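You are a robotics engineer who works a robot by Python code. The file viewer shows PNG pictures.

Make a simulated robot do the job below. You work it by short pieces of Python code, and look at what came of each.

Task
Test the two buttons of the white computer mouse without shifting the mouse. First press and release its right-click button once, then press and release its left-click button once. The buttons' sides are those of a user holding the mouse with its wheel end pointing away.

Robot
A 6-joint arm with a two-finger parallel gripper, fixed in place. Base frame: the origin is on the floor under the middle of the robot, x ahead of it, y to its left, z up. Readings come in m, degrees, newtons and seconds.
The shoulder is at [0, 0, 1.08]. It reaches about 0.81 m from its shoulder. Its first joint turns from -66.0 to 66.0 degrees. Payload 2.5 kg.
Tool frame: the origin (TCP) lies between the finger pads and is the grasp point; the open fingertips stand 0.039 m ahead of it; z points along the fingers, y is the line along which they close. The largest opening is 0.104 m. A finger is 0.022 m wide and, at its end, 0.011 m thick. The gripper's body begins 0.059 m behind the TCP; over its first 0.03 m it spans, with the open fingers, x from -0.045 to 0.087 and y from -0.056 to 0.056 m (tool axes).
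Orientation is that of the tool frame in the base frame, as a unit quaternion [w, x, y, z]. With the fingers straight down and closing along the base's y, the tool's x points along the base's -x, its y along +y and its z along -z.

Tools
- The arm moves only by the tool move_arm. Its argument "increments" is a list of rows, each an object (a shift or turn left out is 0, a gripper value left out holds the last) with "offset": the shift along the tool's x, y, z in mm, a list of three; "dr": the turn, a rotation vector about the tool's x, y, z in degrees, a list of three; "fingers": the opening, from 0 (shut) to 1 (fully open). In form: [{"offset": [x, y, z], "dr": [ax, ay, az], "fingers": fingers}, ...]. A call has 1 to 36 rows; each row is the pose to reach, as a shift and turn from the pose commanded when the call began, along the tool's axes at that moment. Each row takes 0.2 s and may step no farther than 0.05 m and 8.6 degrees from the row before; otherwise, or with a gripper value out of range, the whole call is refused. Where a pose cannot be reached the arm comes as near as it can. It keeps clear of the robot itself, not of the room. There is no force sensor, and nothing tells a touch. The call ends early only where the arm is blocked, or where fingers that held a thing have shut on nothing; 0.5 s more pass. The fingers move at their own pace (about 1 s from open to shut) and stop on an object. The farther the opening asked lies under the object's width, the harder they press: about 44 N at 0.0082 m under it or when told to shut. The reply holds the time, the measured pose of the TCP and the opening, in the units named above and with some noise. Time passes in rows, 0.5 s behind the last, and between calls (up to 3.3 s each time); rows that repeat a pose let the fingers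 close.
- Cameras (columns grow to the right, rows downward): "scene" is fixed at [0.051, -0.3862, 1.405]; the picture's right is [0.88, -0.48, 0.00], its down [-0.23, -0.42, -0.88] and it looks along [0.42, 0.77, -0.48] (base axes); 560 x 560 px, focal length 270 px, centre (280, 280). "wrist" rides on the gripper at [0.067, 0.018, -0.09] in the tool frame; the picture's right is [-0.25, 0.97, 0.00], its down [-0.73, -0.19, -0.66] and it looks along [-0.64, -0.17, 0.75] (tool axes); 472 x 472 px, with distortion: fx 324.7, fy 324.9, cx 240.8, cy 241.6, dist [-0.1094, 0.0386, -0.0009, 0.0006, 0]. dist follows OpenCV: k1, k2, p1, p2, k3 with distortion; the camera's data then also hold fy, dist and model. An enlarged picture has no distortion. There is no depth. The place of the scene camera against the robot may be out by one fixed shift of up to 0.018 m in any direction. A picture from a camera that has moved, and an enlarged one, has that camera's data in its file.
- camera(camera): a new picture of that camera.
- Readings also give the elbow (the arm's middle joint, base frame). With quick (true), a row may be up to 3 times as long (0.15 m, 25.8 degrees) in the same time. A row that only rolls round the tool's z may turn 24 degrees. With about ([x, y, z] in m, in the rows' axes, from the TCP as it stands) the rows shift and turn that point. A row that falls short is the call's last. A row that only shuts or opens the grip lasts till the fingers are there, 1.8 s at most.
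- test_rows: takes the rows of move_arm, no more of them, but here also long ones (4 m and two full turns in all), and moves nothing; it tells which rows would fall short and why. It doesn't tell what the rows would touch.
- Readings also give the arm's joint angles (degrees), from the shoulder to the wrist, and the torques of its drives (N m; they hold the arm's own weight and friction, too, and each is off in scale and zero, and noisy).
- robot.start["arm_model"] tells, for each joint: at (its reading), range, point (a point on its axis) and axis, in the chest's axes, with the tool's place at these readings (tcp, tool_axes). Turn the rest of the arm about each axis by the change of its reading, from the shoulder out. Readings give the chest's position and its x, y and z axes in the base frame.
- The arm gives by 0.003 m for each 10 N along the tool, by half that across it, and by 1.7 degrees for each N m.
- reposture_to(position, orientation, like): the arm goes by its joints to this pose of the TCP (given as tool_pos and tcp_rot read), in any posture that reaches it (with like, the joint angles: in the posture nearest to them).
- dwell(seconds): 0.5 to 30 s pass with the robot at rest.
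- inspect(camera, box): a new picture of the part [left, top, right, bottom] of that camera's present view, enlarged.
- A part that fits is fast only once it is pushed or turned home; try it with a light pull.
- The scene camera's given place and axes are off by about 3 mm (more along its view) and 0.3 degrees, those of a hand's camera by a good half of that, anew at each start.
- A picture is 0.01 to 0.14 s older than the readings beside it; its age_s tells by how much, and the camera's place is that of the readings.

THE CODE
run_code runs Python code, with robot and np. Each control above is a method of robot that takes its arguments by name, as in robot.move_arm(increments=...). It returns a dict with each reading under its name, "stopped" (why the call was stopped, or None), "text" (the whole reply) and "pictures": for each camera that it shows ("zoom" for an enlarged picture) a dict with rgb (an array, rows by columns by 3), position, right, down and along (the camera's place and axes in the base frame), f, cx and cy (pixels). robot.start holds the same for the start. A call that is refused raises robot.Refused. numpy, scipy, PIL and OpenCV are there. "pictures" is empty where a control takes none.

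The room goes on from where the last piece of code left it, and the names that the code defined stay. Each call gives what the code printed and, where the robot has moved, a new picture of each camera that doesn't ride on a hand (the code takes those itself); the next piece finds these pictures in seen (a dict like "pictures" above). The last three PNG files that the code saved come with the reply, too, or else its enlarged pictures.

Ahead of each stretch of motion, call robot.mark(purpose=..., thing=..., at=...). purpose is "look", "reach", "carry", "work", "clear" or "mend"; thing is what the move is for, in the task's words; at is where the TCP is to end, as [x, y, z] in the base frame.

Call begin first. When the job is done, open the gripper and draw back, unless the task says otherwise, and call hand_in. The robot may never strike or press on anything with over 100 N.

Request:
begin()

```text
The code runs in /workdir/runs/start0.
clock: 0.0
tool_pos: [0.3933, 0.1621, 0.965]
tcp_rot: [0.001, 0.0, 1.0, 0.0]
width: 0.104
joint angles: [-22.4, 34.3, 0.0, 98.4, -14.7, 55.2, 7.8]
joint torques: [-0.28, -10.51, 0.1, -3.72, 0.0, 0.12, 0.04]
elbow: [0.189, 0.0799, 1.3364]
chest position: [-0.0002, 0.0, 1.0808]
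chest axes: [[1.0, 0.0004, 0.0], [-0.0004, 1.0, 0.0], [0.0, 0.0, 1.0]]
at 0 s; pictures: scene
```

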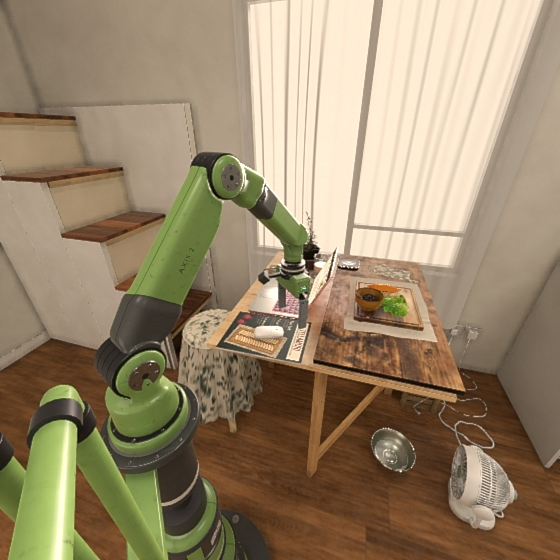

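```python
from PIL import Image
print(robot.start.keys())
print(robot.start['arm_model'])
r=robot.inspect(camera='scene', box=[225,285,325,385])
z=r['pictures']['zoom']; print({k:v for k,v in z.items() if k!='rgb'}, z['rgb'].shape)
Image.fromarray(z['rgb']).save('a.png')
r=robot.camera(camera='wrist')
w0=r['pictures']['wrist']; print({k:v for k,v in w0.items() if k!='rgb'})
Image.fromarray(w0['rgb']).resize((944,944),Image.LANCZOS).save('b.png')
print(r['text'])
```

```text
dict_keys(['stopped', 'text', 'clock', 'tool_pos', 'tcp_rot', 'width', 'joint angles', 'joint torques', 'elbow', 'chest position', 'chest axes', 'pictures', 'arm_model'])
{'at': [-22.44, 34.31, 0.0, 98.36, -14.65, 55.22, 7.75], 'range': [[-64.0, 64.0], [-84.0, 118.0], [0.0, 0.0], [2.0, 147.0], [-164.0, 164.0], [-164.0, 164.0], [-172.0, 172.0]], 'point': [[0.0, 0.0, -0.115], [0.0, 0.0, 0.0], [0.0516, 0.0213, 0.0818], [0.1928, 0.0796, 0.2572], [0.2687, 0.111, 0.2187], [0.3934, 0.1625, 0.0943], [0.3935, 0.1625, 0.0303]], 'axis': [[0.0, 0.0, -1.0], [-0.3818, 0.9242, 0.0], [0.0, 0.0, 0.0], [-0.3818, 0.9242, 0.0], [0.6796, 0.2807, -0.6778], [-0.1172, 0.858, -0.5001], [0.0002, 0.0002, -1.0]], 'slides': [False, False, False, False, False, False, False], 'tcp': [0.3935, 0.1626, -0.1142], 'tool_axes': [[-1.0, -0.0005, -0.0002], [-0.0005, 1.0, 0.0002], [0.0002, 0.0002, -1.0]]}
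{'position': array([ 0.051 , -0.3862,  1.405 ]), 'right': array([ 0.8792, -0.4764,  0.    ]), 'down': array([-0.2291, -0.4229, -0.8768]), 'along': array([ 0.4177,  0.7709, -0.4809]), 'f': 1509.3, 'cx': 308.0, 'cy': -28.0, 'age_s': 0.034} (560, 560, 3)
{'position': array([0.3268, 0.1807, 1.0551]), 'right': array([ 0.2524,  0.9676, -0.0011]), 'down': array([ 0.7299, -0.1897,  0.6567]), 'along': array([ 0.6353, -0.1665, -0.7542]), 'f': 324.7, 'cx': 240.8, 'cy': 241.6, 'fy': 324.9, 'dist': array([-0.1094,  0.0386, -0.0009,  0.0006,  0.    ]), 'model': 'radial', 'age_s': 0.034}
taken
at 0 s; pictures: a.png, b.png
```

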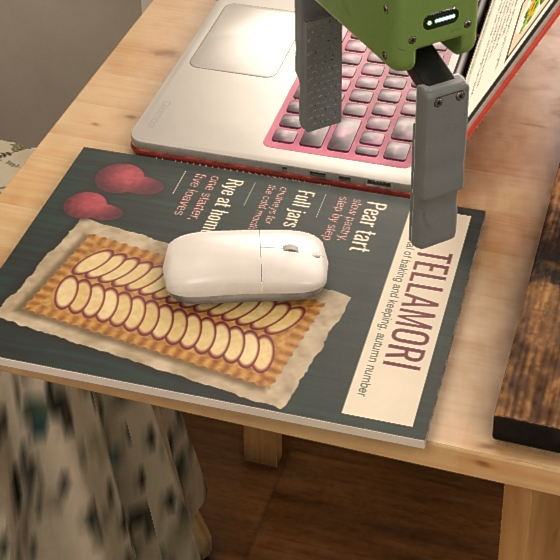

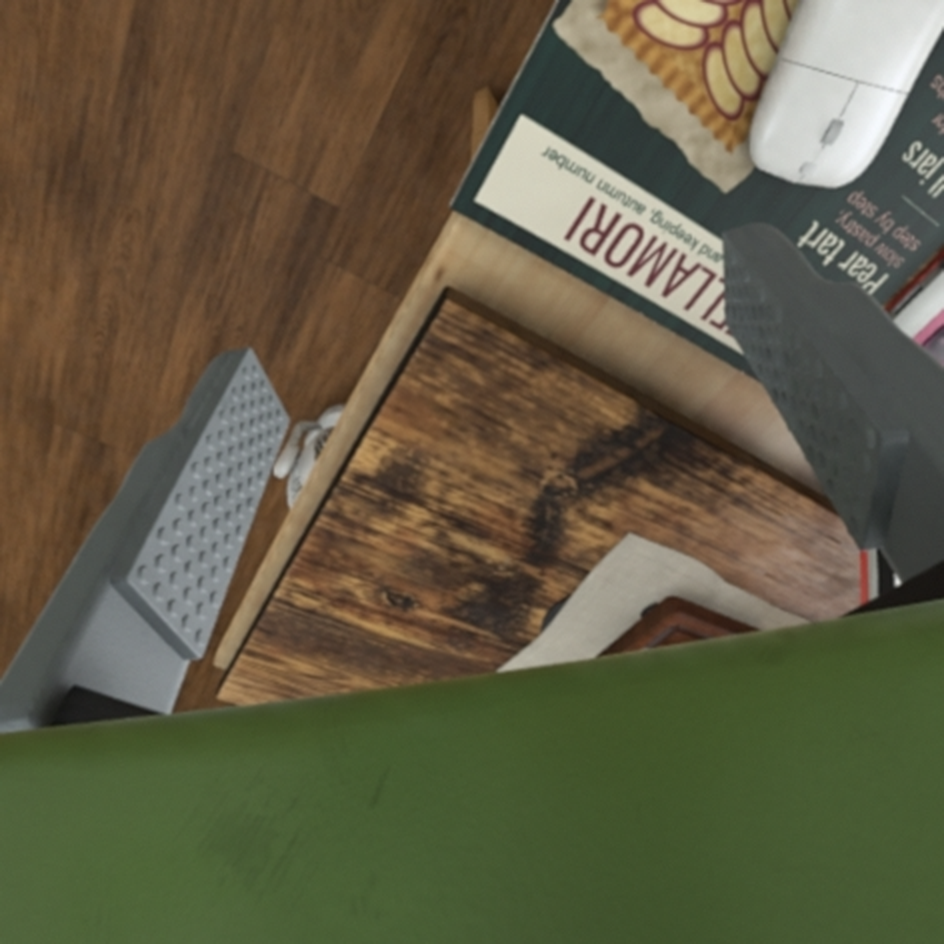

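```python
r=robot.inspect(camera='scene', box=[246,310,292,356])
zs=r['pictures']['zoom']; print({k:v for k,v in zs.items() if k!='rgb'}, zs['rgb'].shape)
Image.fromarray(zs['rgb']).resize((1120,1120),Image.LANCZOS).save('a.png')
r=robot.inspect(camera='wrist', box=[352,0,472,120])
zw=r['pictures']['zoom']; print({k:v for k,v in zw.items() if k!='rgb'}, zw['rgb'].shape)
Image.fromarray(zw['rgb']).resize((944,944),Image.LANCZOS).save('b.png')
zs0=z
Image.fromarray(z['rgb']).resize((1120,1120),Image.LANCZOS).save('c.png')
```

```text
{'position': array([ 0.051 , -0.3862,  1.405 ]), 'right': array([ 0.8792, -0.4764,  0.    ]), 'down': array([-0.2291, -0.4229, -0.8768]), 'along': array([ 0.4177,  0.7709, -0.4809]), 'f': 3281.1, 'cx': 413.9, 'cy': -365.2, 'age_s': 0.034} (560, 560, 3)
{'position': array([0.3268, 0.1807, 1.0551]), 'right': array([ 0.2524,  0.9676, -0.0011]), 'down': array([ 0.7299, -0.1897,  0.6567]), 'along': array([ 0.6353, -0.1665, -0.7542]), 'f': 1129.6, 'cx': -396.4, 'cy': 905.5, 'age_s': 0.034} (472, 472, 3)
at 0 s; pictures: a.png, b.png, c.png
```

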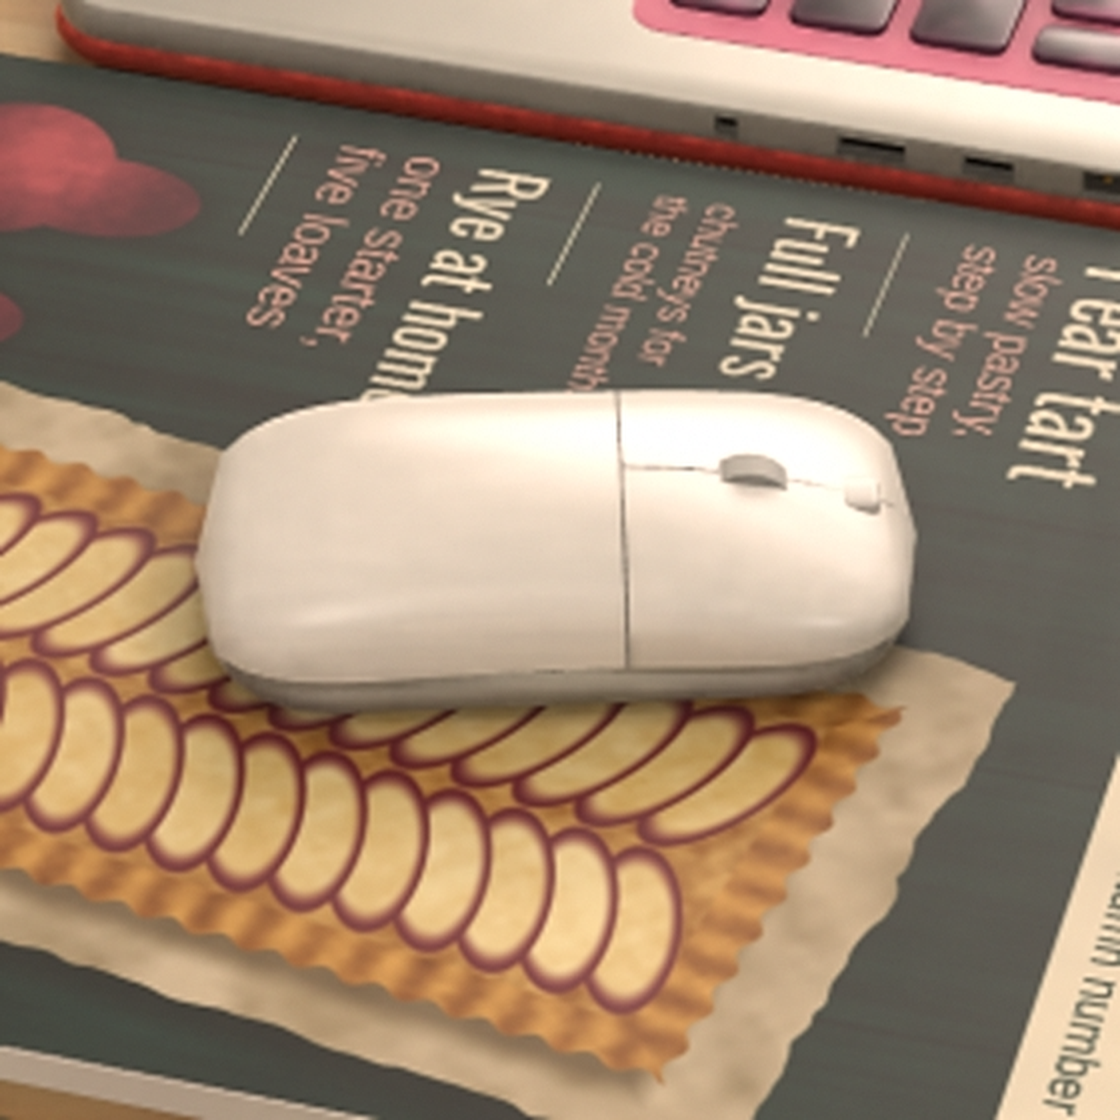

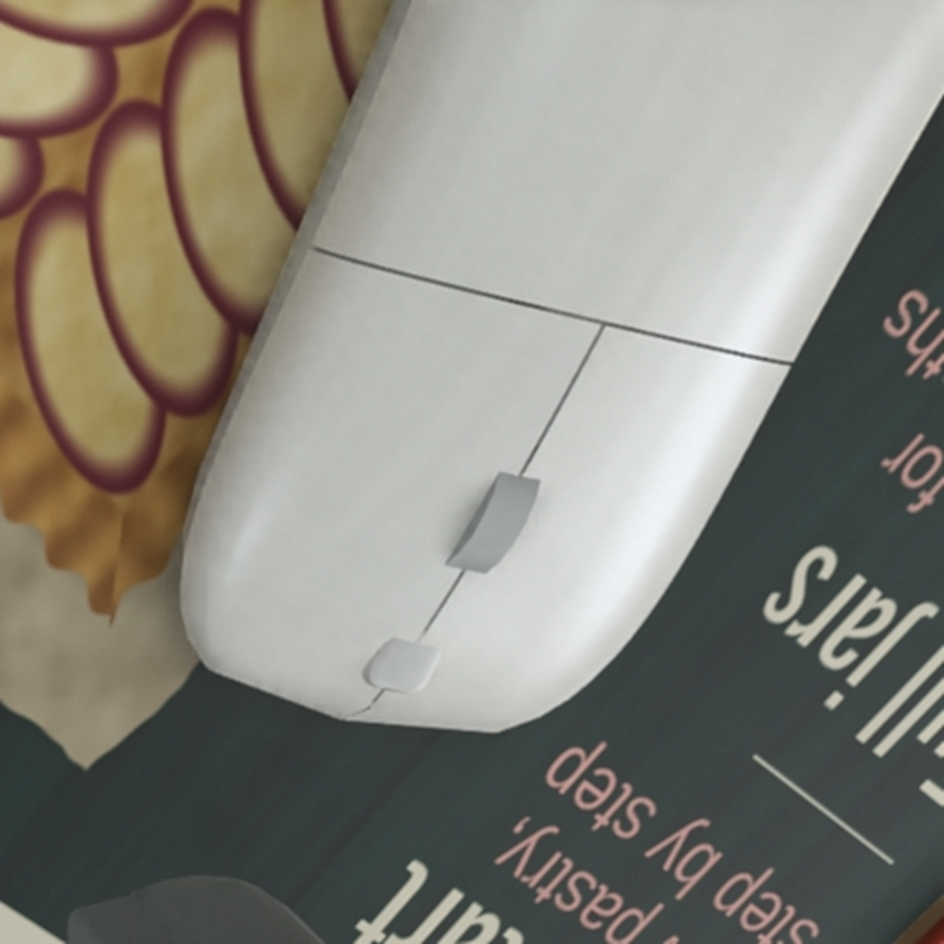

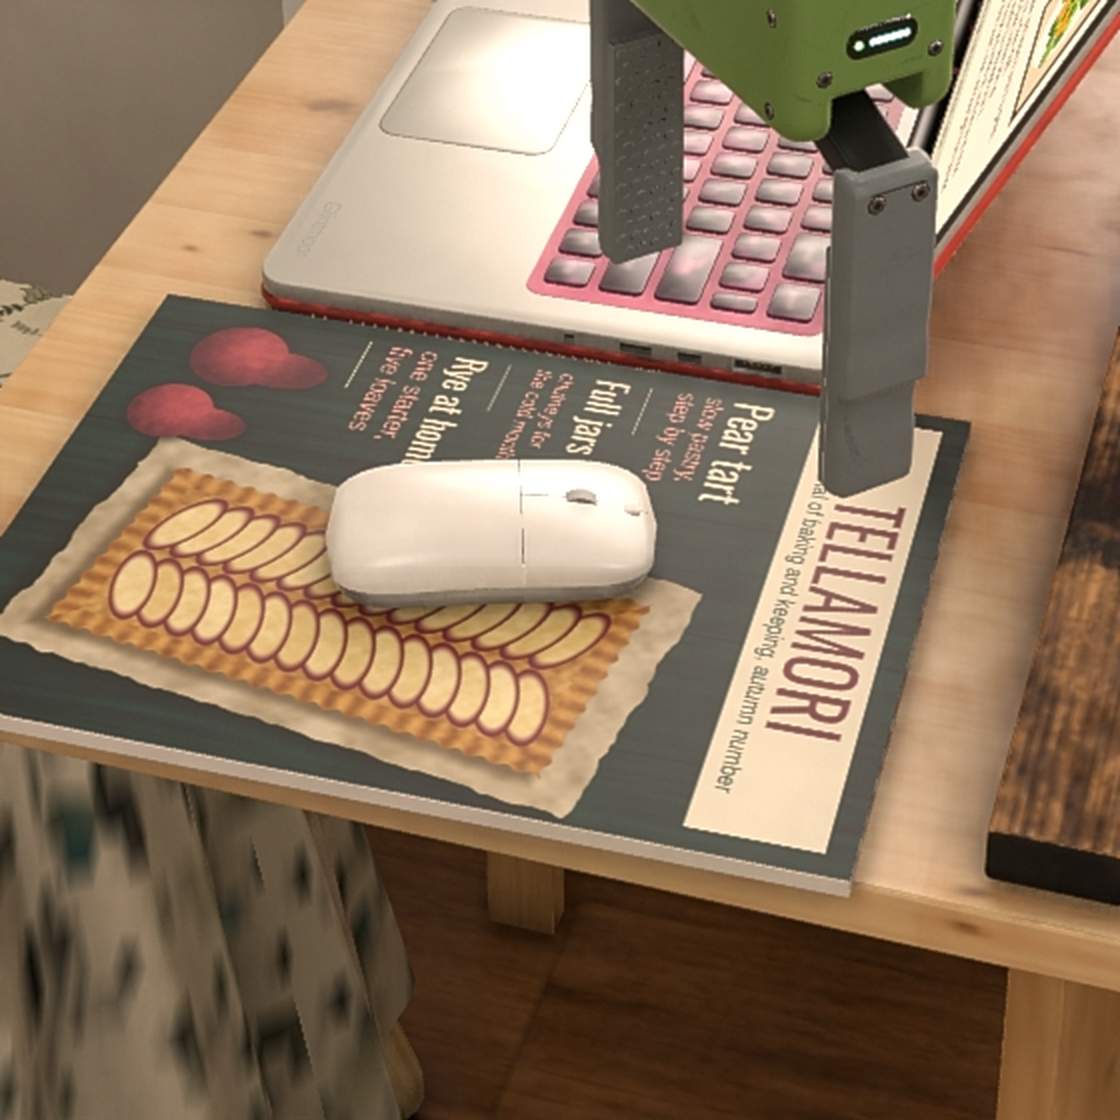

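```python
import cv2
def ray(p,u,v,s=1):
    u=u/s; v=v/s
    if p.get('dist') is not None:
        K=np.array([[p['f'],0,p['cx']],[0,p['fy'],p['cy']],[0,0,1]])
        x,y=cv2.undistortPoints(np.array([[[u,v]]],float),K,np.array(p['dist']))[0,0]
    else:
        x=(u-p['cx'])/p['f']; y=(v-p['cy'])/p['f']
    d=np.array(p['along'])+x*np.array(p['right'])+y*np.array(p['down'])
    return np.array(p['position'],float), d/np.linalg.norm(d)
def proj(p,X,s=1):
    d=np.array(X)-p['position']; x=d@p['right']/(d@p['along']); y=d@p['down']/(d@p['along'])
    if p.get('dist') is not None:
        k1,k2,p1,p2,k3=p['dist']; r2=x*x+y*y; g=1+k1*r2+k2*r2*r2
        x,y=x*g+2*p1*x*y+p2*(r2+2*x*x), y*g+p1*(r2+2*y*y)+2*p2*x*y
    return np.array([p['cx']+p['f']*x,p['cy']+p.get('fy',p['f'])*y])*s
def tri(rays):
    A=np.zeros((3,3)); b=np.zeros(3)
    for o,d in rays:
        M=np.eye(3)-np.outer(d,d); A+=M; b+=M@o
    X=np.linalg.solve(A,b)
    return X,[round(1000*np.linalg.norm(np.cross(X-o,d)),2) for o,d in rays]
np.set_printoptions(precision=4,suppress=True)
P={'T':((623,466),(604,324)),'seamR':((628,668),(314,248)),'wheel':((753,465),(500,523)),'dpi':((864,491),(405,664)),
'paper':((1015,684),(86,770)),'crust':((903,708),(111,624)),'line_a':((864,336),(755,757)),'line_b':((908,235),(892,862))}
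for k,(a,b) in P.items():
    print(k,*tri([ray(zs,*a,2),ray(zw,*b,2)]))
Q={'magcorner':((851,881),(452,207)),'lab1':((826,853),(474,201)),'lab2':((683,826),(523,114))}
for k,(a,b) in Q.items():
    print(k,*tri([ray(zs0,*a,2),ray(w0,*b,2)]))
t=np.array(robot.start['tool_pos'])
for sy in(-1,1):
  for sx in (-1,1):
    for th in (0,0.011):
      X=t+[sx*0.011,sy*(0.052+th),-0.039]
      print(sy,sx,th,proj(zs0,X,2),proj(w0,X,2))
```

```text
T [0.3991 0.3156 0.7696] [np.float64(2.68), np.float64(2.68)]
seamR [0.3876 0.2913 0.7533] [np.float64(2.86), np.float64(2.86)]
wheel [0.4162 0.3065 0.77  ] [np.float64(2.46), np.float64(2.46)]
dpi [0.4311 0.2995 0.7643] [np.float64(2.14), np.float64(2.14)]
paper [0.4398 0.2677 0.7474] [np.float64(2.47), np.float64(2.47)]
crust [0.4229 0.2711 0.7471] [np.float64(2.73), np.float64(2.73)]
line_a [0.459  0.3496 0.7493] [np.float64(2.49), np.float64(2.49)]
line_b [0.4772 0.3685 0.7503] [np.float64(2.24), np.float64(2.24)]
magcorner [0.4171 0.1425 0.7442] [np.float64(1.77), np.float64(1.77)]
lab1 [0.4159 0.1535 0.7463] [np.float64(2.28), np.float64(2.28)]
lab2 [0.3853 0.1838 0.7447] [np.float64(2.52), np.float64(2.52)]
-1 -1 0 [836.3351 483.1745] [242.7189 346.7806]
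-1 -1 0.011 [860.1448 508.2324] [200.7012 358.1514]
-1 1 0 [910.445  456.6545] [284.5043 423.0007]
-1 1 0.011 [934.7994 481.1072] [245.0902 432.2482]
1 -1 0 [635.2261 271.5219] [712.6631 231.3565]
1 -1 0.011 [616.1999 251.4983] [767.5095 219.1608]
1 1 0 [704.4667 249.8446] [716.6263 326.9515]
1 1 0.011 [684.955  230.2541] [766.4638 316.461 ]
at 0 s; pictures: none, as the robot has not moved
```

```python
r=robot.inspect(camera='scene', box=[268,280,322,334])
zf=r['pictures']['zoom']
Image.fromarray(zf['rgb']).resize((1120,1120),Image.LANCZOS).save('a.png')
r=robot.inspect(camera='wrist', box=[40,150,200,310])
zf2=r['pictures']['zoom']
Image.fromarray(zf2['rgb']).resize((944,944),Image.LANCZOS).save('b.png')
r=robot.inspect(camera='scene', box=[205,215,365,375])
zf3=r['pictures']['zoom']
Image.fromarray(zf3['rgb']).resize((1120,1120),Image.LANCZOS).save('c.png')
print(r.keys())
```

```text
dict_keys(['stopped', 'text', '3.50 times; it has an f, cx and cy of its own', 'pictures'])
at 0 s; pictures: a.png, b.png, c.png
```

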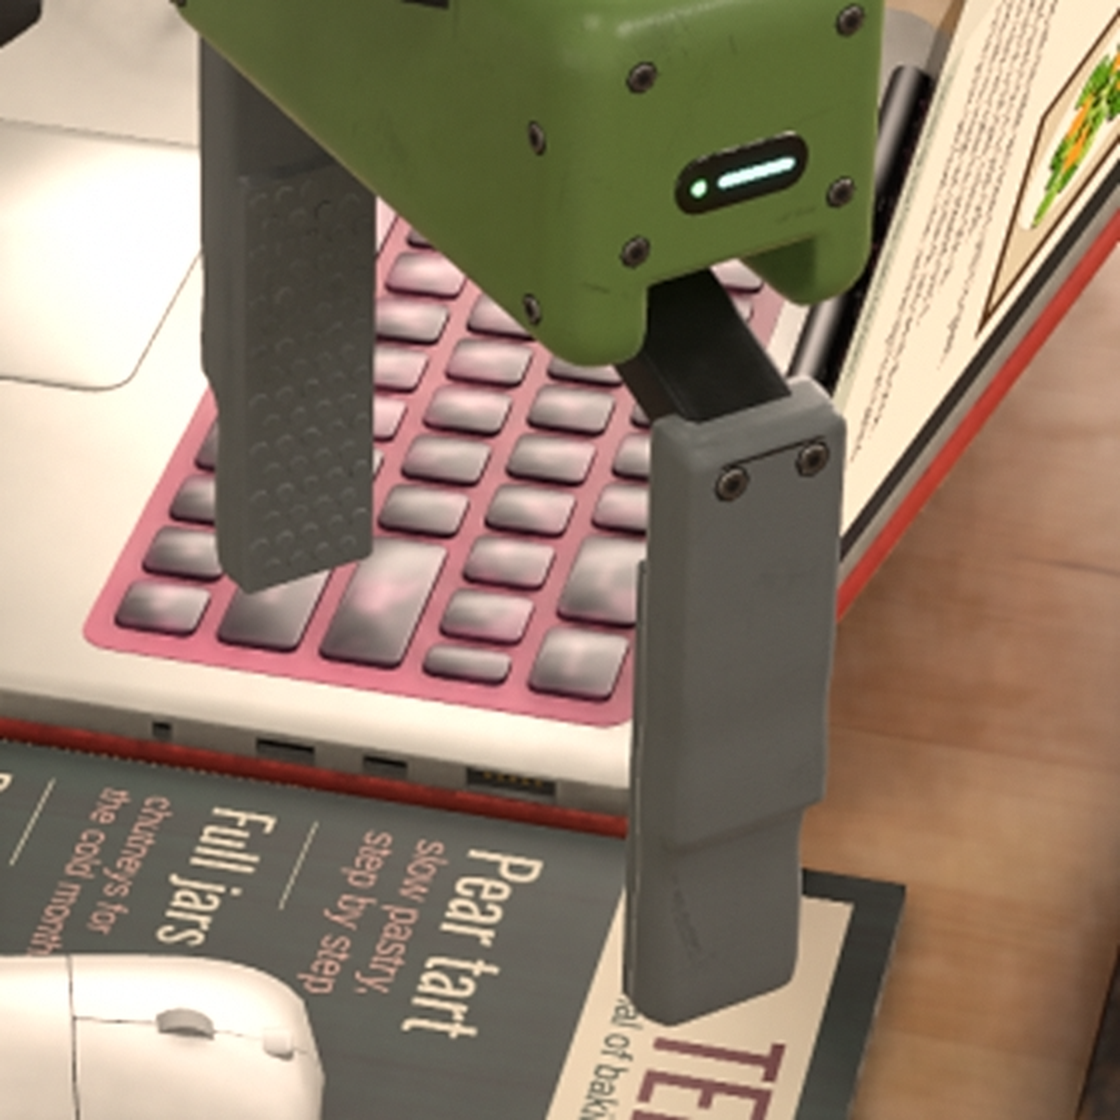

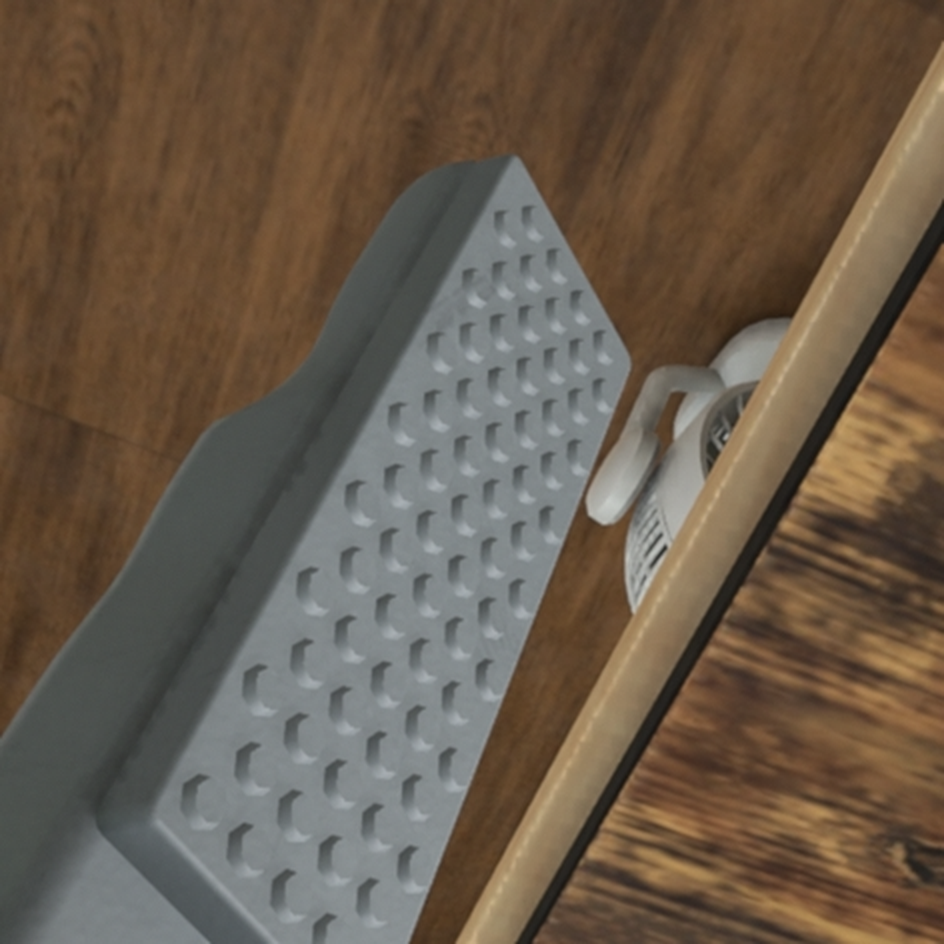

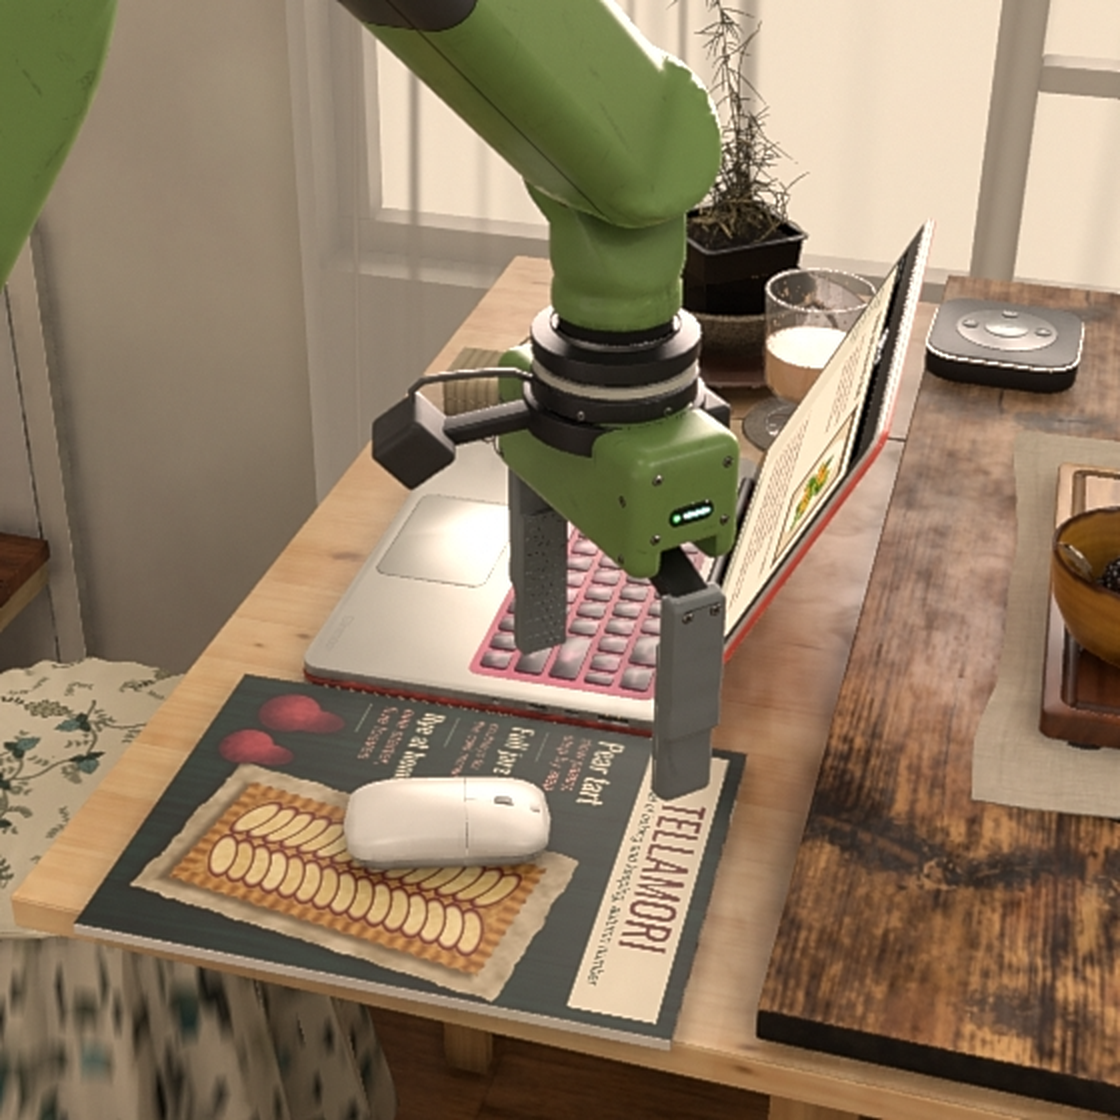

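```python
from scipy.optimize import least_squares
from scipy.spatial.transform import Rotation as Rot
def sh(p,s):
    q=dict(p); q['position']=np.array(p['position'])+s; return q
def res(s):
    o=[]
    for k,(a,b) in P.items():
        (o1,d1),(o2,d2)=ray(sh(zs,s),*a,2),ray(zw,*b,2); n=np.cross(d1,d2); o.append((o1-o2)@n/np.linalg.norm(n)/0.003)
    for k,(a,b) in Q.items():
        (o1,d1),(o2,d2)=ray(sh(zs0,s),*a,2),ray(w0,*b,2); n=np.cross(d1,d2); o.append((o1-o2)@n/np.linalg.norm(n)/0.003)
    for X,uv in [(t+[-0.0105,0.052,-0.039],(246,593)),(t+[0.0105,0.052,-0.039],(372,555)),(t+[-0.0105,-0.052,-0.039],(623,988))]:
        o1,d1=ray(sh(zf,s),*uv,2); o+=list(np.cross(X-o1,d1)/0.001)
    return np.r_[o,s/0.01]
s0=least_squares(res,np.zeros(3)).x; print(s0,res(s0))
X0={}
for k,(a,b) in P.items():
    X0[k],e=tri([ray(sh(zs,s0),*a,2),ray(zw,*b,2)]); print(k,X0[k],e)
for k,(a,b) in Q.items():
    print(k,*tri([ray(sh(zs0,s0),*a,2),ray(w0,*b,2)]))
fw=X0['dpi']-X0['T']; fw[2]=0; fw/=np.linalg.norm(fw); lf=np.cross([0,0,1],fw); print(np.degrees(np.arctan2(fw[1],fw[0])))
def onz(p,u,v,z,s=2):
    o,d=ray(p,u,v,s); return o+d*(z-o[2])/d[2]
print('laptop hinge',onz(sh(zf3,s0),725,660,0.79), onz(sh(zf3,s0),885,440,0.95))
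def quatR(q): return Rot.from_quat([q[1],q[2],q[3],q[0]])
cmd_p=np.array(robot.start['tool_pos'],float); cmd_R=Rot.from_matrix(np.diag([-1.,1,-1]))
def rows_to(p,R,n,f=None,ease=True):
    dp=cmd_R.inv().apply(np.array(p)-cmd_p)*1000; dr=(cmd_R.inv()*R).as_rotvec(degrees=True)
    rows=[]
    for i in range(1,n+1):
        a=i/n
        if ease: a=a*a*(3-2*a)
        row={'offset':[float(x) for x in dp*a],'dr':[float(x) for x in dr*a]}
        if f is not None: row['fingers']=f
        rows.append(row)
    return rows
Rm=Rot.from_matrix(np.column_stack([-fw,lf,[0,0,-1]]))
hover=X0['T']+0.026*fw-0.018*lf; hover[2]=0.855
print(hover); print(robot.test_rows(increments=rows_to(hover,Rm,9,0))['text'])
```

```text
[ 0.006  -0.0008 -0.0037] [-0.0785  0.033  -0.1218 -0.2405  0.0643  0.1415  0.043  -0.0303 -0.3505
 -0.0243 -0.038   0.2516  0.2028  0.4289  0.0975  0.0289  0.1077 -0.3267
 -0.0979 -0.3263  0.5993 -0.0771 -0.3678]
T [0.4028 0.3166 0.7653] [np.float64(0.12), np.float64(0.12)]
seamR [0.3909 0.2916 0.7496] [np.float64(0.05), np.float64(0.05)]
wheel [0.4205 0.3081 0.7646] [np.float64(0.18), np.float64(0.18)]
dpi [0.4358 0.3014 0.7584] [np.float64(0.36), np.float64(0.36)]
paper [0.4444 0.2688 0.7419] [np.float64(0.1), np.float64(0.1)]
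crust [0.427  0.2719 0.7421] [np.float64(0.21), np.float64(0.21)]
line_a [0.465  0.3536 0.7414] [np.float64(0.06), np.float64(0.06)]
line_b [0.4844 0.3742 0.7408] [np.float64(0.05), np.float64(0.05)]
magcorner [0.4204 0.1414 0.741 ] [np.float64(0.53), np.float64(0.53)]
lab1 [0.4192 0.1525 0.7429] [np.float64(0.04), np.float64(0.04)]
lab2 [0.3884 0.183  0.7416] [np.float64(0.06), np.float64(0.06)]
-24.7389823145253
laptop hinge [0.5727 0.3286 0.79  ] [0.6163 0.2638 0.95  ]
[0.4189 0.2893 0.855 ]
every row is in reach
at 0 s; pictures: scene
```

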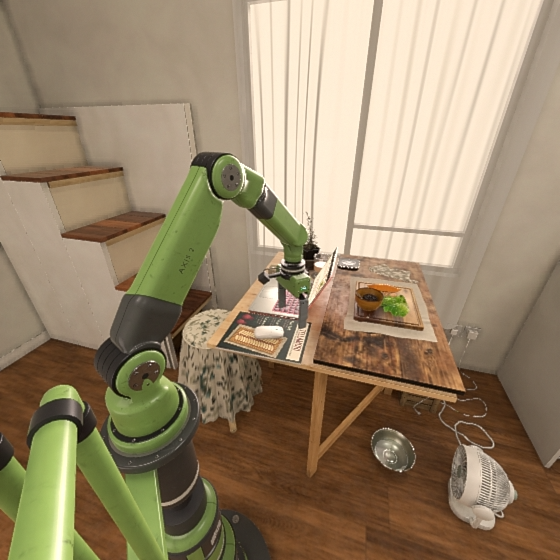

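```python
log=[]
def go(p,R,n,f=None,ease=True):
    global cmd_p,cmd_R
    r=robot.move_arm(increments=rows_to(p,R,n,f,ease))
    cmd_p=np.array(p,float); cmd_R=R; log.append(r)
    print(r['text']); return r
def snap(cam,box,name=None):
    p=robot.inspect(camera=cam,box=[int(b) for b in box])['pictures']['zoom'] if box is not None else robot.camera(camera=cam)['pictures'][cam]
    if name:
        h,w=p['rgb'].shape[:2]; Image.fromarray(p['rgb']).resize((2*w,2*h),Image.LANCZOS).save(name)
    return p
hover[2]=0.85
robot.mark(purpose='reach',thing='right-click button of the white computer mouse',at=[float(x) for x in hover])
r=go(hover,Rm,9,0)
w1=snap('wrist',None,'a.png')
c=proj(w1,X0['T']+0.015*fw); print(c)
zw1=snap('wrist',[c[0]-75,max(0,c[1]-75),c[0]+75,max(0,c[1]-75)+150],'b.png')
zs1=snap('scene',[246,295,300,349],'c.png')
```

```text
clock: 2.2
tool_pos: [0.4184, 0.2904, 0.8507]
tcp_rot: [-0.002, 0.214, 0.977, -0.001]
width: 0.0
joint angles: [-34.7, 59.1, 0.0, 74.8, -14.2, 54.2, 45.0]
joint torques: [-0.3, -13.03, 0.27, -3.53, 0.02, 0.01, 0.04]
elbow: [0.2416, 0.169, 1.2291]
joints allow a turn about the tool's z of: [120.0, -210.0]
chest position: [-0.0002, 0.0, 1.0808]
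chest axes: [[1.0, 0.0, 0.0], [0.0, 1.0, 0.0], [0.0, 0.0, 1.0]]
[269.3091 100.7355]
at 2 s; pictures: scene, a.png, b.png, c.png
```

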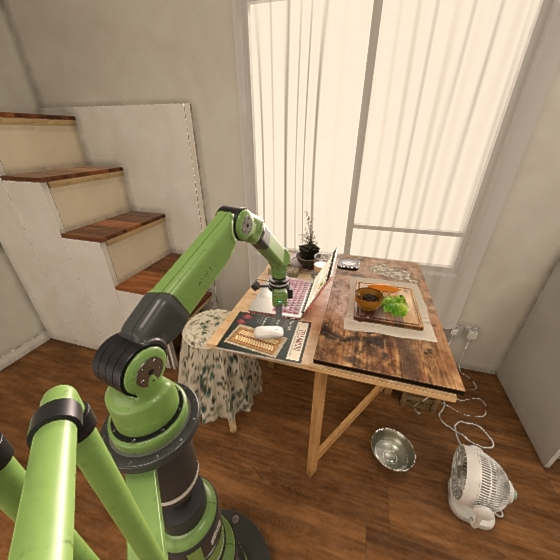

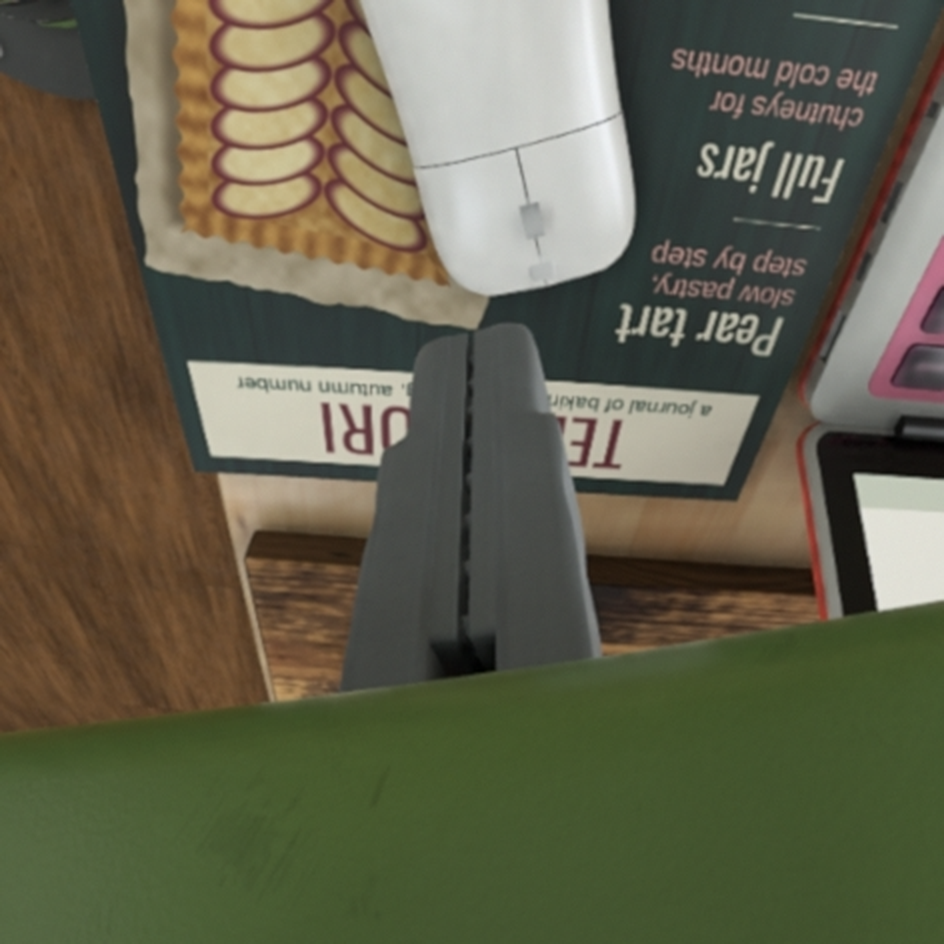

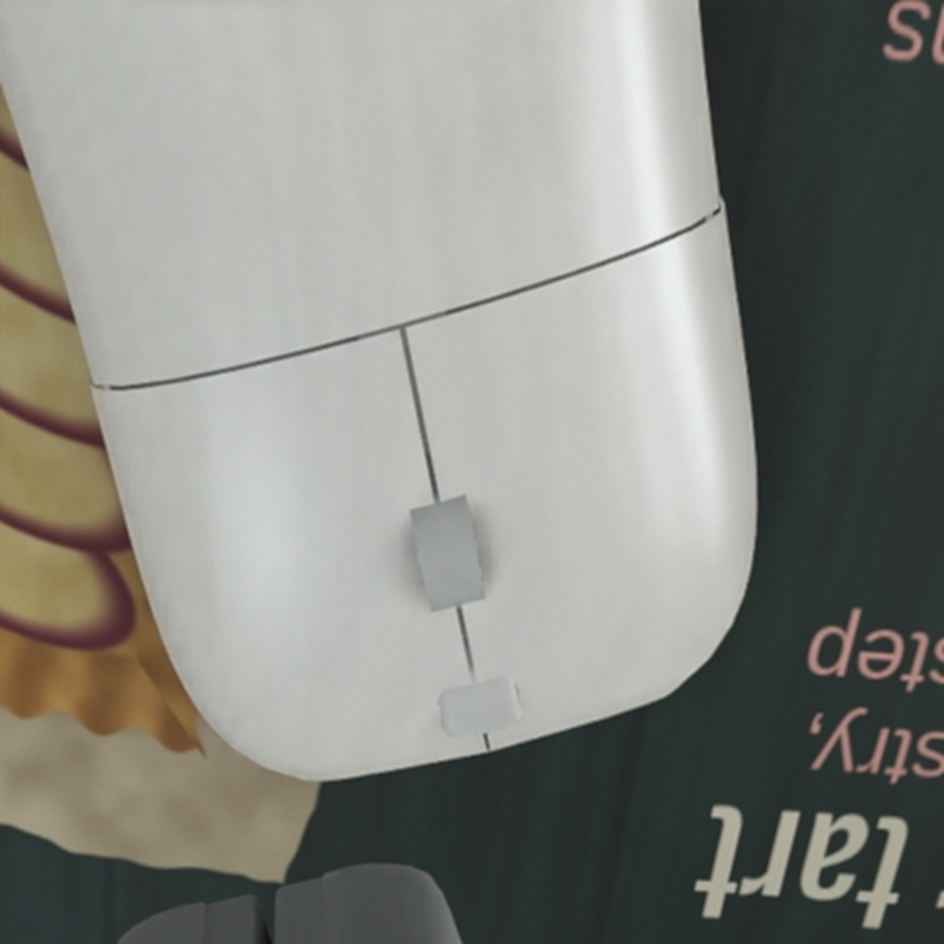

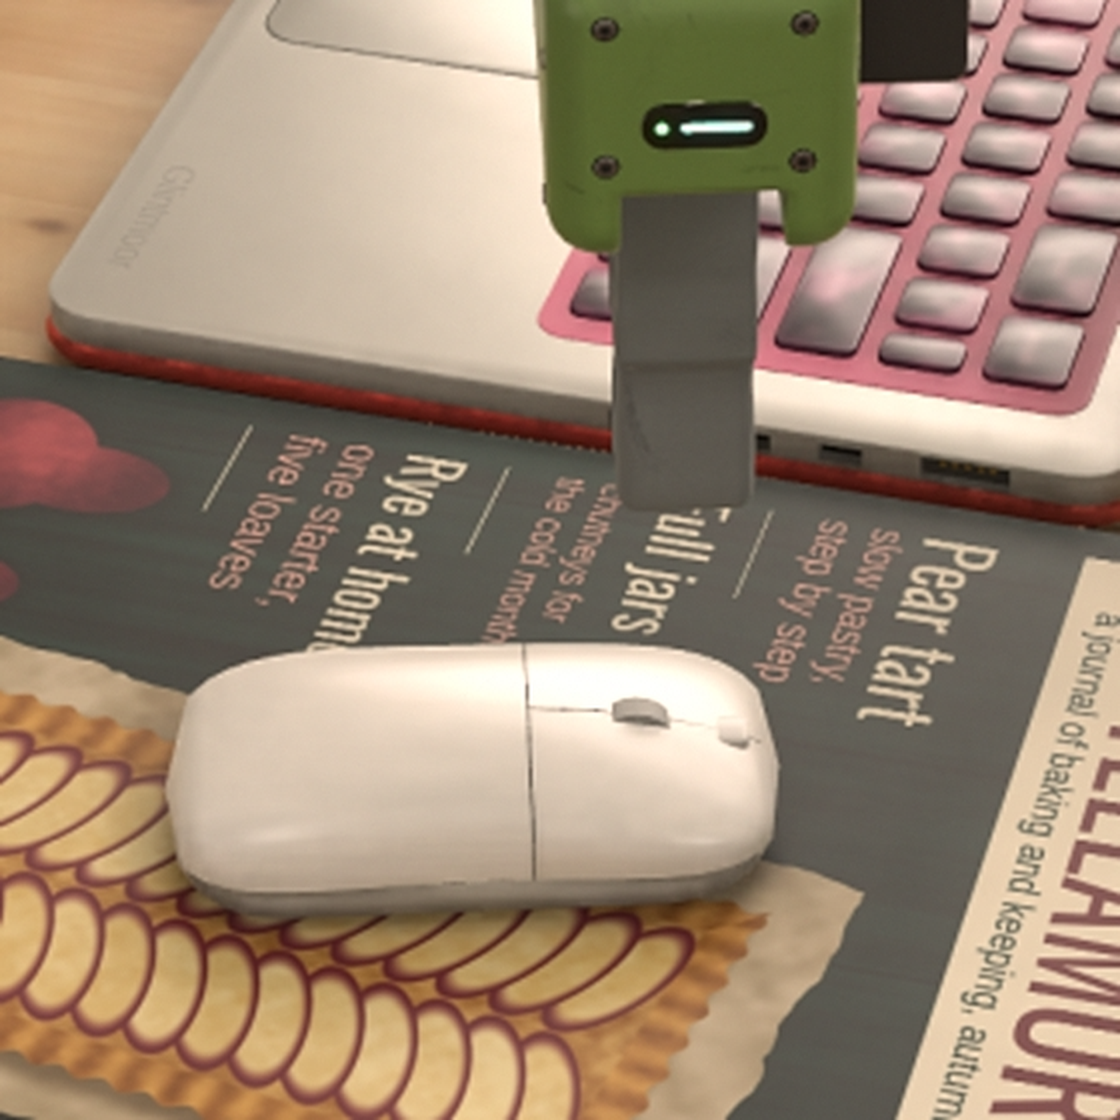

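```python
zt1=snap('wrist',[195,135,285,225],'a.png')
P1={'T':(403,326),'wheel':(448,550),'dpi':(481,706),'paper':(284,883),'crust':(205,755)}
for k,b in P1.items():
    print(k,'w-w',*tri([ray(zw,*P[k][1],2),ray(zw1,*b,2)]),'s-w',*tri([ray(sh(zs,s0),*P[k][0],2),ray(zw1,*b,2)]))
for k,b in {'line_a':(733,219),'line_b':(820,228)}.items():
    print(k,'w-w',*tri([ray(zw,*P[k][1],2),ray(w1,*b,2)]),'s-w',*tri([ray(sh(zs,s0),*P[k][0],2),ray(w1,*b,2)]))
t1=np.array(r['tool_pos']); R1=quatR(r['tcp_rot'])
for L in (0.018,0.020,0.022,0.024):
    print(L,[proj(sh(zs1,s0),t1+R1.apply([sx*0.011,-0.011,L]),2) for sx in (1,-1)],proj(zt1,t1+R1.apply([0.011,0,L]),2))
print({k:v for k,v in zt1.items() if k!='rgb'})
print({k:v for k,v in zw1.items() if k!='rgb'})
```

```text
T w-w [0.4014 0.3145 0.7698] [np.float64(0.09), np.float64(0.09)] s-w [0.4018 0.3142 0.7673] [np.float64(0.02), np.float64(0.02)]
wheel w-w [0.4187 0.3065 0.7682] [np.float64(0.43), np.float64(0.43)] s-w [0.4193 0.3062 0.7663] [np.float64(0.42), np.float64(0.42)]
dpi w-w [0.4336 0.2996 0.763 ] [np.float64(0.15), np.float64(0.15)] s-w [0.4347 0.299  0.7605] [np.float64(0.26), np.float64(0.26)]
paper w-w [0.4426 0.2675 0.7462] [np.float64(0.21), np.float64(0.21)] s-w [0.4432 0.2668 0.7439] [np.float64(0.1), np.float64(0.1)]
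crust w-w [0.4257 0.2706 0.7463] [np.float64(0.12), np.float64(0.12)] s-w [0.426  0.27   0.7441] [np.float64(0.29), np.float64(0.29)]
line_a w-w [0.4618 0.3501 0.7475] [np.float64(0.5), np.float64(0.5)] s-w [0.463  0.3503 0.7443] [np.float64(0.12), np.float64(0.12)]
line_b w-w [0.4807 0.3701 0.7472] [np.float64(0.47), np.float64(0.47)] s-w [0.4823 0.3706 0.7439] [np.float64(0.18), np.float64(0.18)]
0.018 [array([613.4777, 493.891 ]), array([744.4765, 489.0323])] [409.1894 349.7605]
0.02 [array([613.5321, 503.5454]), array([744.3973, 498.6783])] [410.2295 322.4969]
0.022 [array([613.5863, 513.1801]), array([744.3183, 508.3046])] [411.2434 295.9157]
0.024 [array([613.6405, 522.7952]), array([744.2394, 517.9113])] [412.2323 269.9916]
{'position': array([0.3666, 0.3334, 0.9392]), 'right': array([ 0.6355,  0.772 , -0.006 ]), 'down': array([ 0.5865, -0.4776,  0.6542]), 'along': array([ 0.5022, -0.4192, -0.7563]), 'f': 1676.8, 'cx': 240.3, 'cy': 557.4, 'age_s': 0.048}
{'position': array([0.3666, 0.3334, 0.9392]), 'right': array([ 0.6355,  0.772 , -0.006 ]), 'down': array([ 0.5865, -0.4776,  0.6542]), 'along': array([ 0.5022, -0.4192, -0.7563]), 'f': 952.6, 'cx': 148.8, 'cy': 668.2, 'age_s': 0.048}
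at 2 s; pictures: a.png
```

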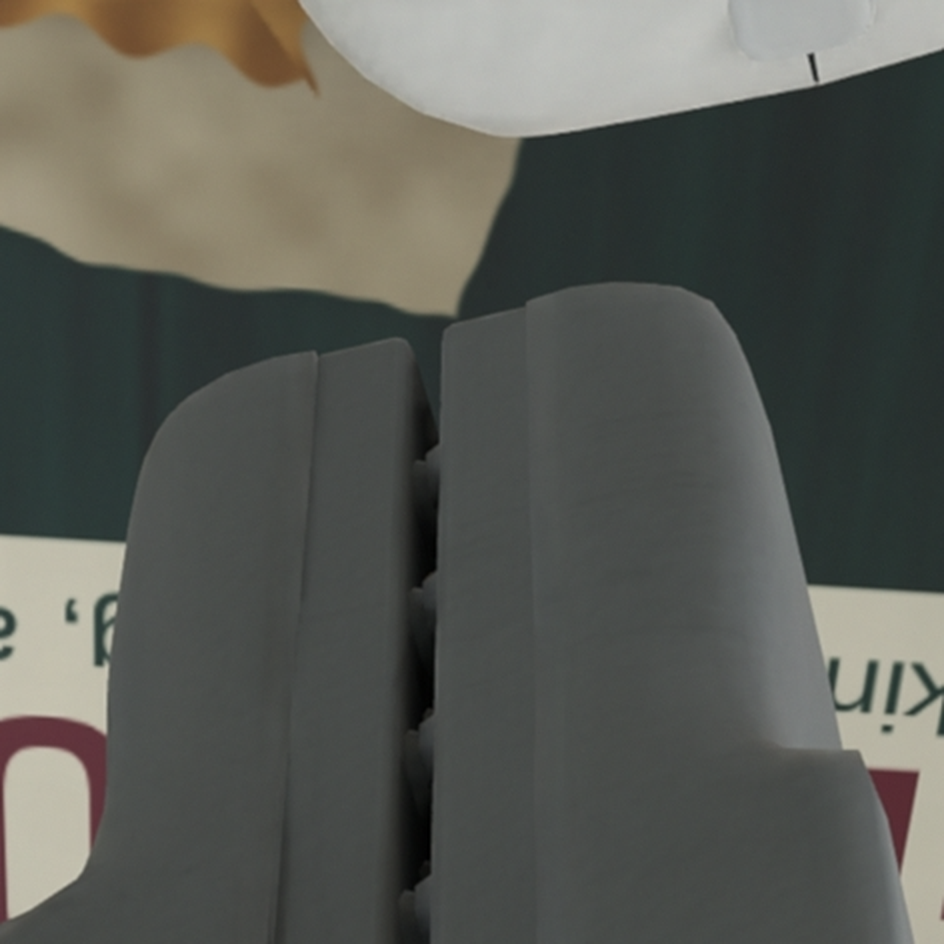

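```python
t0=np.array(robot.start['tool_pos']); R0=quatR(robot.start['tcp_rot'])
CW=np.array([[-0.2524,0.9676,0],[-0.7299,-0.1897,-0.6567],[-0.6353,-0.1665,0.7542]])
def adj(p,e):
    # e: shift (cam axes), rotvec (cam axes)
    M=np.column_stack([p['right'],p['down'],p['along']]); q=dict(p)
    q['position']=np.array(p['position'])+M@e[:3]; M=M@Rot.from_rotvec(e[3:]).as_matrix()
    q['right'],q['down'],q['along']=M.T; return q
obs=[]
for k,(a,b) in P.items():
    if k in('wheel',): continue
    obs+=[(k,'s',zs,a),(k,'w',zw,b)]
for k,(a,b) in Q.items(): obs+=[(k,'s',zs0,a),(k,'w',w0,b)]
for k,b in P1.items():
    if k!='wheel': obs.append((k,'w',zw1,b))
for k,b in {'line_a':(733,219),'line_b':(820,228),'magcorner':(195,471),'lab1':(210,457),'lab2':(188,361)}.items(): obs.append((k,'w',w1,b))
obs+=[('wr','s',zs,(721,469)),('wr','w',zw,(521,475)),('wr','w',zw1,(437,501)),('wf','s',zs,(787,480)),('wf','w',zw,(464,571)),('wf','w',zw1,(458,606))]
tipobs=[('s',zf,(246,593),t0,R0,lambda L,h:[h,0.0525,0.039]),('s',zf,(372,555),t0,R0,lambda L,h:[-h,0.0525,0.039]),('s',zf,(623,988),t0,R0,lambda L,h:[h,-0.0525,0.039]),
('w',zf2,(515,154),t0,R0,lambda L,h:[h,-0.0525,0.039]),('w',zf2,(632,362),t0,R0,lambda L,h:[-h,-0.0525,0.039]),('w',zw,(69,914),t0,R0,lambda L,h:[h,0.0525,0.039]),
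('w',zt1,(426,331),t1,R1,lambda L,h:[h,0,L]),('s',zs1,(684,507),t1,R1,lambda L,h:[0,-0.0105,L-0.0005])]
def bundle():
    keys=sorted({o[0] for o in obs})
    init=[tri([ray(o[2],*o[3],2) for o in obs if o[0]==k])[0] for k in keys]
    def f(x):
        E={'s':x[:6],'w':x[6:12]}; L,h,zm=x[12:15]; X=dict(zip(keys,x[15:].reshape(-1,3))); o=[]
        for k,c,p,uv in obs:
            a,d=ray(adj(p,E[c]),*uv,2); o+=list(np.cross(X[k]-a,d)/0.0004)
        for c,p,uv,t_,R_,g in tipobs:
            a,d=ray(adj(p,E[c]),*uv,2); o+=list(np.cross(t_+R_.apply(g(L,h))-a,d)/0.0005)
        for k in ('paper','crust','line_a','line_b','magcorner','lab1','lab2'): o.append((X[k][2]-zm)/0.0003)
        return np.r_[o,x[:3]/0.01,x[3:6]/0.005,x[6:9]/0.002,x[9:12]/0.003,(h-0.0108)/0.0005]
    s=least_squares(f,np.r_[np.zeros(12),0.021,0.011,0.745,np.ravel(init)],x_scale=0.001)
    sd=np.sqrt(np.diag(np.linalg.inv(s.jac.T@s.jac)))
    print('cost',s.cost,'max',abs(s.fun).max(),s.x[:15],sd[12:18])
    return s.x[:6],s.x[6:12],s.x[12],dict(zip(keys,s.x[15:].reshape(-1,3)))
Es,Ew,L,X=bundle()
fw=(X['dpi']+X['wf'])/2-X['T']; fw[2]=0; fw/=np.linalg.norm(fw); lf=np.cross([0,0,1],fw); print(np.degrees(np.arctan2(fw[1],fw[0])))
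def loc(p): d=np.array(p)-X['T']; return 1000*np.array([d@fw,d@lf,d[2]])
for k in X: print(k,X[k],loc(X[k]).round(1))
print('tip',loc(t1+R1.apply([0,0,L])))
# seam profile: scene camera gives the plane; two wrist views give the curve
def trace(p,a,b,n=25,w=14):
    g=cv2.GaussianBlur(p['rgb'].mean(2),(0,0),0.7); out=[]
    for u in np.linspace(a[0][0],a[-1][0],n):
        v=np.interp(u,[q[0] for q in a],[q[1] for q in a]); ui=int(u/2); v0=int(v/2)-b
        col=g[v0:v0+2*b+1,ui]; j=int(np.clip(col.argmin(),1,len(col)-2)); dj=0.5*(col[j-1]-col[j+1])/(col[j-1]-2*col[j]+col[j+1])
        out.append((2*ui+1,2*(v0+j+dj)+1))
    return out
for uv in trace(zw,[(318,249),(604,323),(788,363)],4):
    o,d=ray(adj(zw,Ew),*uv,2); print(loc(o+d*((X['T']-o)@fw)/(d@fw)).round(1),end=' ')
print()
for uv in trace(zw1,[(112,388),(200,373),(403,325),(600,264),(680,232),(716,211)],4):
    o,d=ray(adj(zw1,Ew),*uv,2); print(loc(o+d*((X['T']-o)@fw)/(d@fw)).round(1),end=' ')
print()
A=[ray(adj(zw,Ew),*uv,2) for uv in trace(zw,[(318,249),(604,323),(788,363)],4,200)]
for uv in trace(zw1,[(112,388),(200,373),(403,325),(600,264),(680,232),(716,211)],4):
    rr=ray(adj(zw1,Ew),*uv,2); best=min((tri([rr,a]) for a in A),key=lambda q:q[1][0]); print(loc(best[0]).round(1),end=' ')
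```

```text
cost 13.569928590394207 max 1.8245958701886833 [ 0.0099  0.0036  0.0099  0.0011 -0.0048  0.0041 -0.001   0.0008 -0.0011
  0.0026 -0.0011 -0.0035  0.021   0.0106  0.7462] [0.0007 0.0002 0.0007 0.0004 0.0004 0.0008]
-24.902892641274473
T [0.4003 0.3136 0.7695] [0. 0. 0.]
crust [0.4244 0.2696 0.7462] [ 40.4 -29.8 -23.2]
dpi [0.4329 0.2986 0.7625] [35.8  0.1 -6.9]
lab1 [0.417  0.1515 0.7464] [  83.4 -140.   -23.1]
lab2 [0.3862 0.1813 0.7462] [  42.8 -125.9  -23.3]
line_a [0.4611 0.3497 0.7462] [ 39.9  58.4 -23.2]
line_b [0.48   0.3697 0.7462] [ 48.6  84.5 -23.3]
magcorner [0.4175 0.1401 0.746 ] [  88.7 -150.1  -23.4]
paper [0.4414 0.2665 0.7462] [ 57.1 -25.4 -23.3]
seamR [0.3885 0.2888 0.7541] [ -0.3 -27.5 -15.3]
wf [0.4227 0.3031 0.7657] [24.7 -0.1 -3.8]
wr [0.4135 0.3073 0.7681] [14.6 -0.1 -1.4]
tip [ 26.0794 -13.4628  60.2808]
[ -0.  -25.8 -17.7] [ -0.  -25.  -14.5] [  0.  -23.6 -12.1] [  0.  -22.  -10.1] [  0.  -20.3  -8.7] [ -0.  -18.5  -7.8] [  0.  -16.4  -7.3] [  0.  -14.4  -6.4] [  0.  -12.4  -5.7] [  0.  -10.2  -5.3] [-0.  -8.2 -5.1] [-0.  -6.  -4.8] [-0.  -3.8 -4.5] [-0.  -1.4 -4.5] [ 0.   0.7 -4. ] [-0.   2.9 -4. ] [ 0.   5.6 -4.6] [-0.   7.8 -4.3] [-0.  10.2 -4.4] [ 0.  12.9 -5. ] [-0.  15.4 -5.5] [ 0.  18.1 -6.1] [ 0.  20.6 -6.3] [-0.  24.1 -8.1] [  0.   28.  -10.6] 
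[ -0.  -25.3  -6.5] [  0.  -23.   -4.6] [ -0.  -20.6  -3.5] [ -0.  -18.5  -2.6] [  0.  -16.2  -2.1] [  0.  -14.1  -1.5] [  0.  -11.8  -1.2] [-0.  -9.6 -0.9] [ 0.  -7.5 -0.6] [-0.  -5.3 -0.4] [ 0.  -3.3 -0.3] [-0.  -1.1 -0.3] [-0.   1.  -0.3] [-0.   3.  -0.4] [-0.   5.2 -0.5] [ 0.   7.1 -0.6] [ 0.   9.3 -0.8] [ 0.  11.3 -1.1] [-0.  13.4 -1.4] [-0.  15.6 -2. ] [ 0.  17.6 -2.5] [-0.  19.8 -3.2] [ 0.  21.9 -4.3] [-0.  24.2 -5.5] [-0.  26.7 -8.6] 
[ -0.2 -25.2  -5.6] [ -0.2 -22.9  -3.8] [ -0.2 -20.5  -2.8] [ -0.2 -18.4  -1.9] [ -0.2 -16.   -1. ] [ -0.2 -14.   -0.9] [ -0.2 -11.7  -0.3] [-0.2 -9.5 -0.1] [-0.2 -7.5  0.1] [-0.2 -5.3  0.3] [-0.1 -3.3  0.1] [-0.2 -1.1  0.4] [-0.2  1.   0.3] [-0.2  3.   0.5] [-0.1  5.2  0.1] [-0.2  7.1  0.3] [-0.2  9.3  0.2] [-0.2 11.2 -0.3] [-0.2 13.4 -0.8] [-0.2 15.5 -1.2] [-0.2 17.5 -1.8] [-0.1 19.7 -2.7] [-0.2 21.8 -3.4] [-0.2 24.1 -4.8] [-0.1 26.7 -8.4]
at 2 s; pictures: none, as the robot has not moved
```

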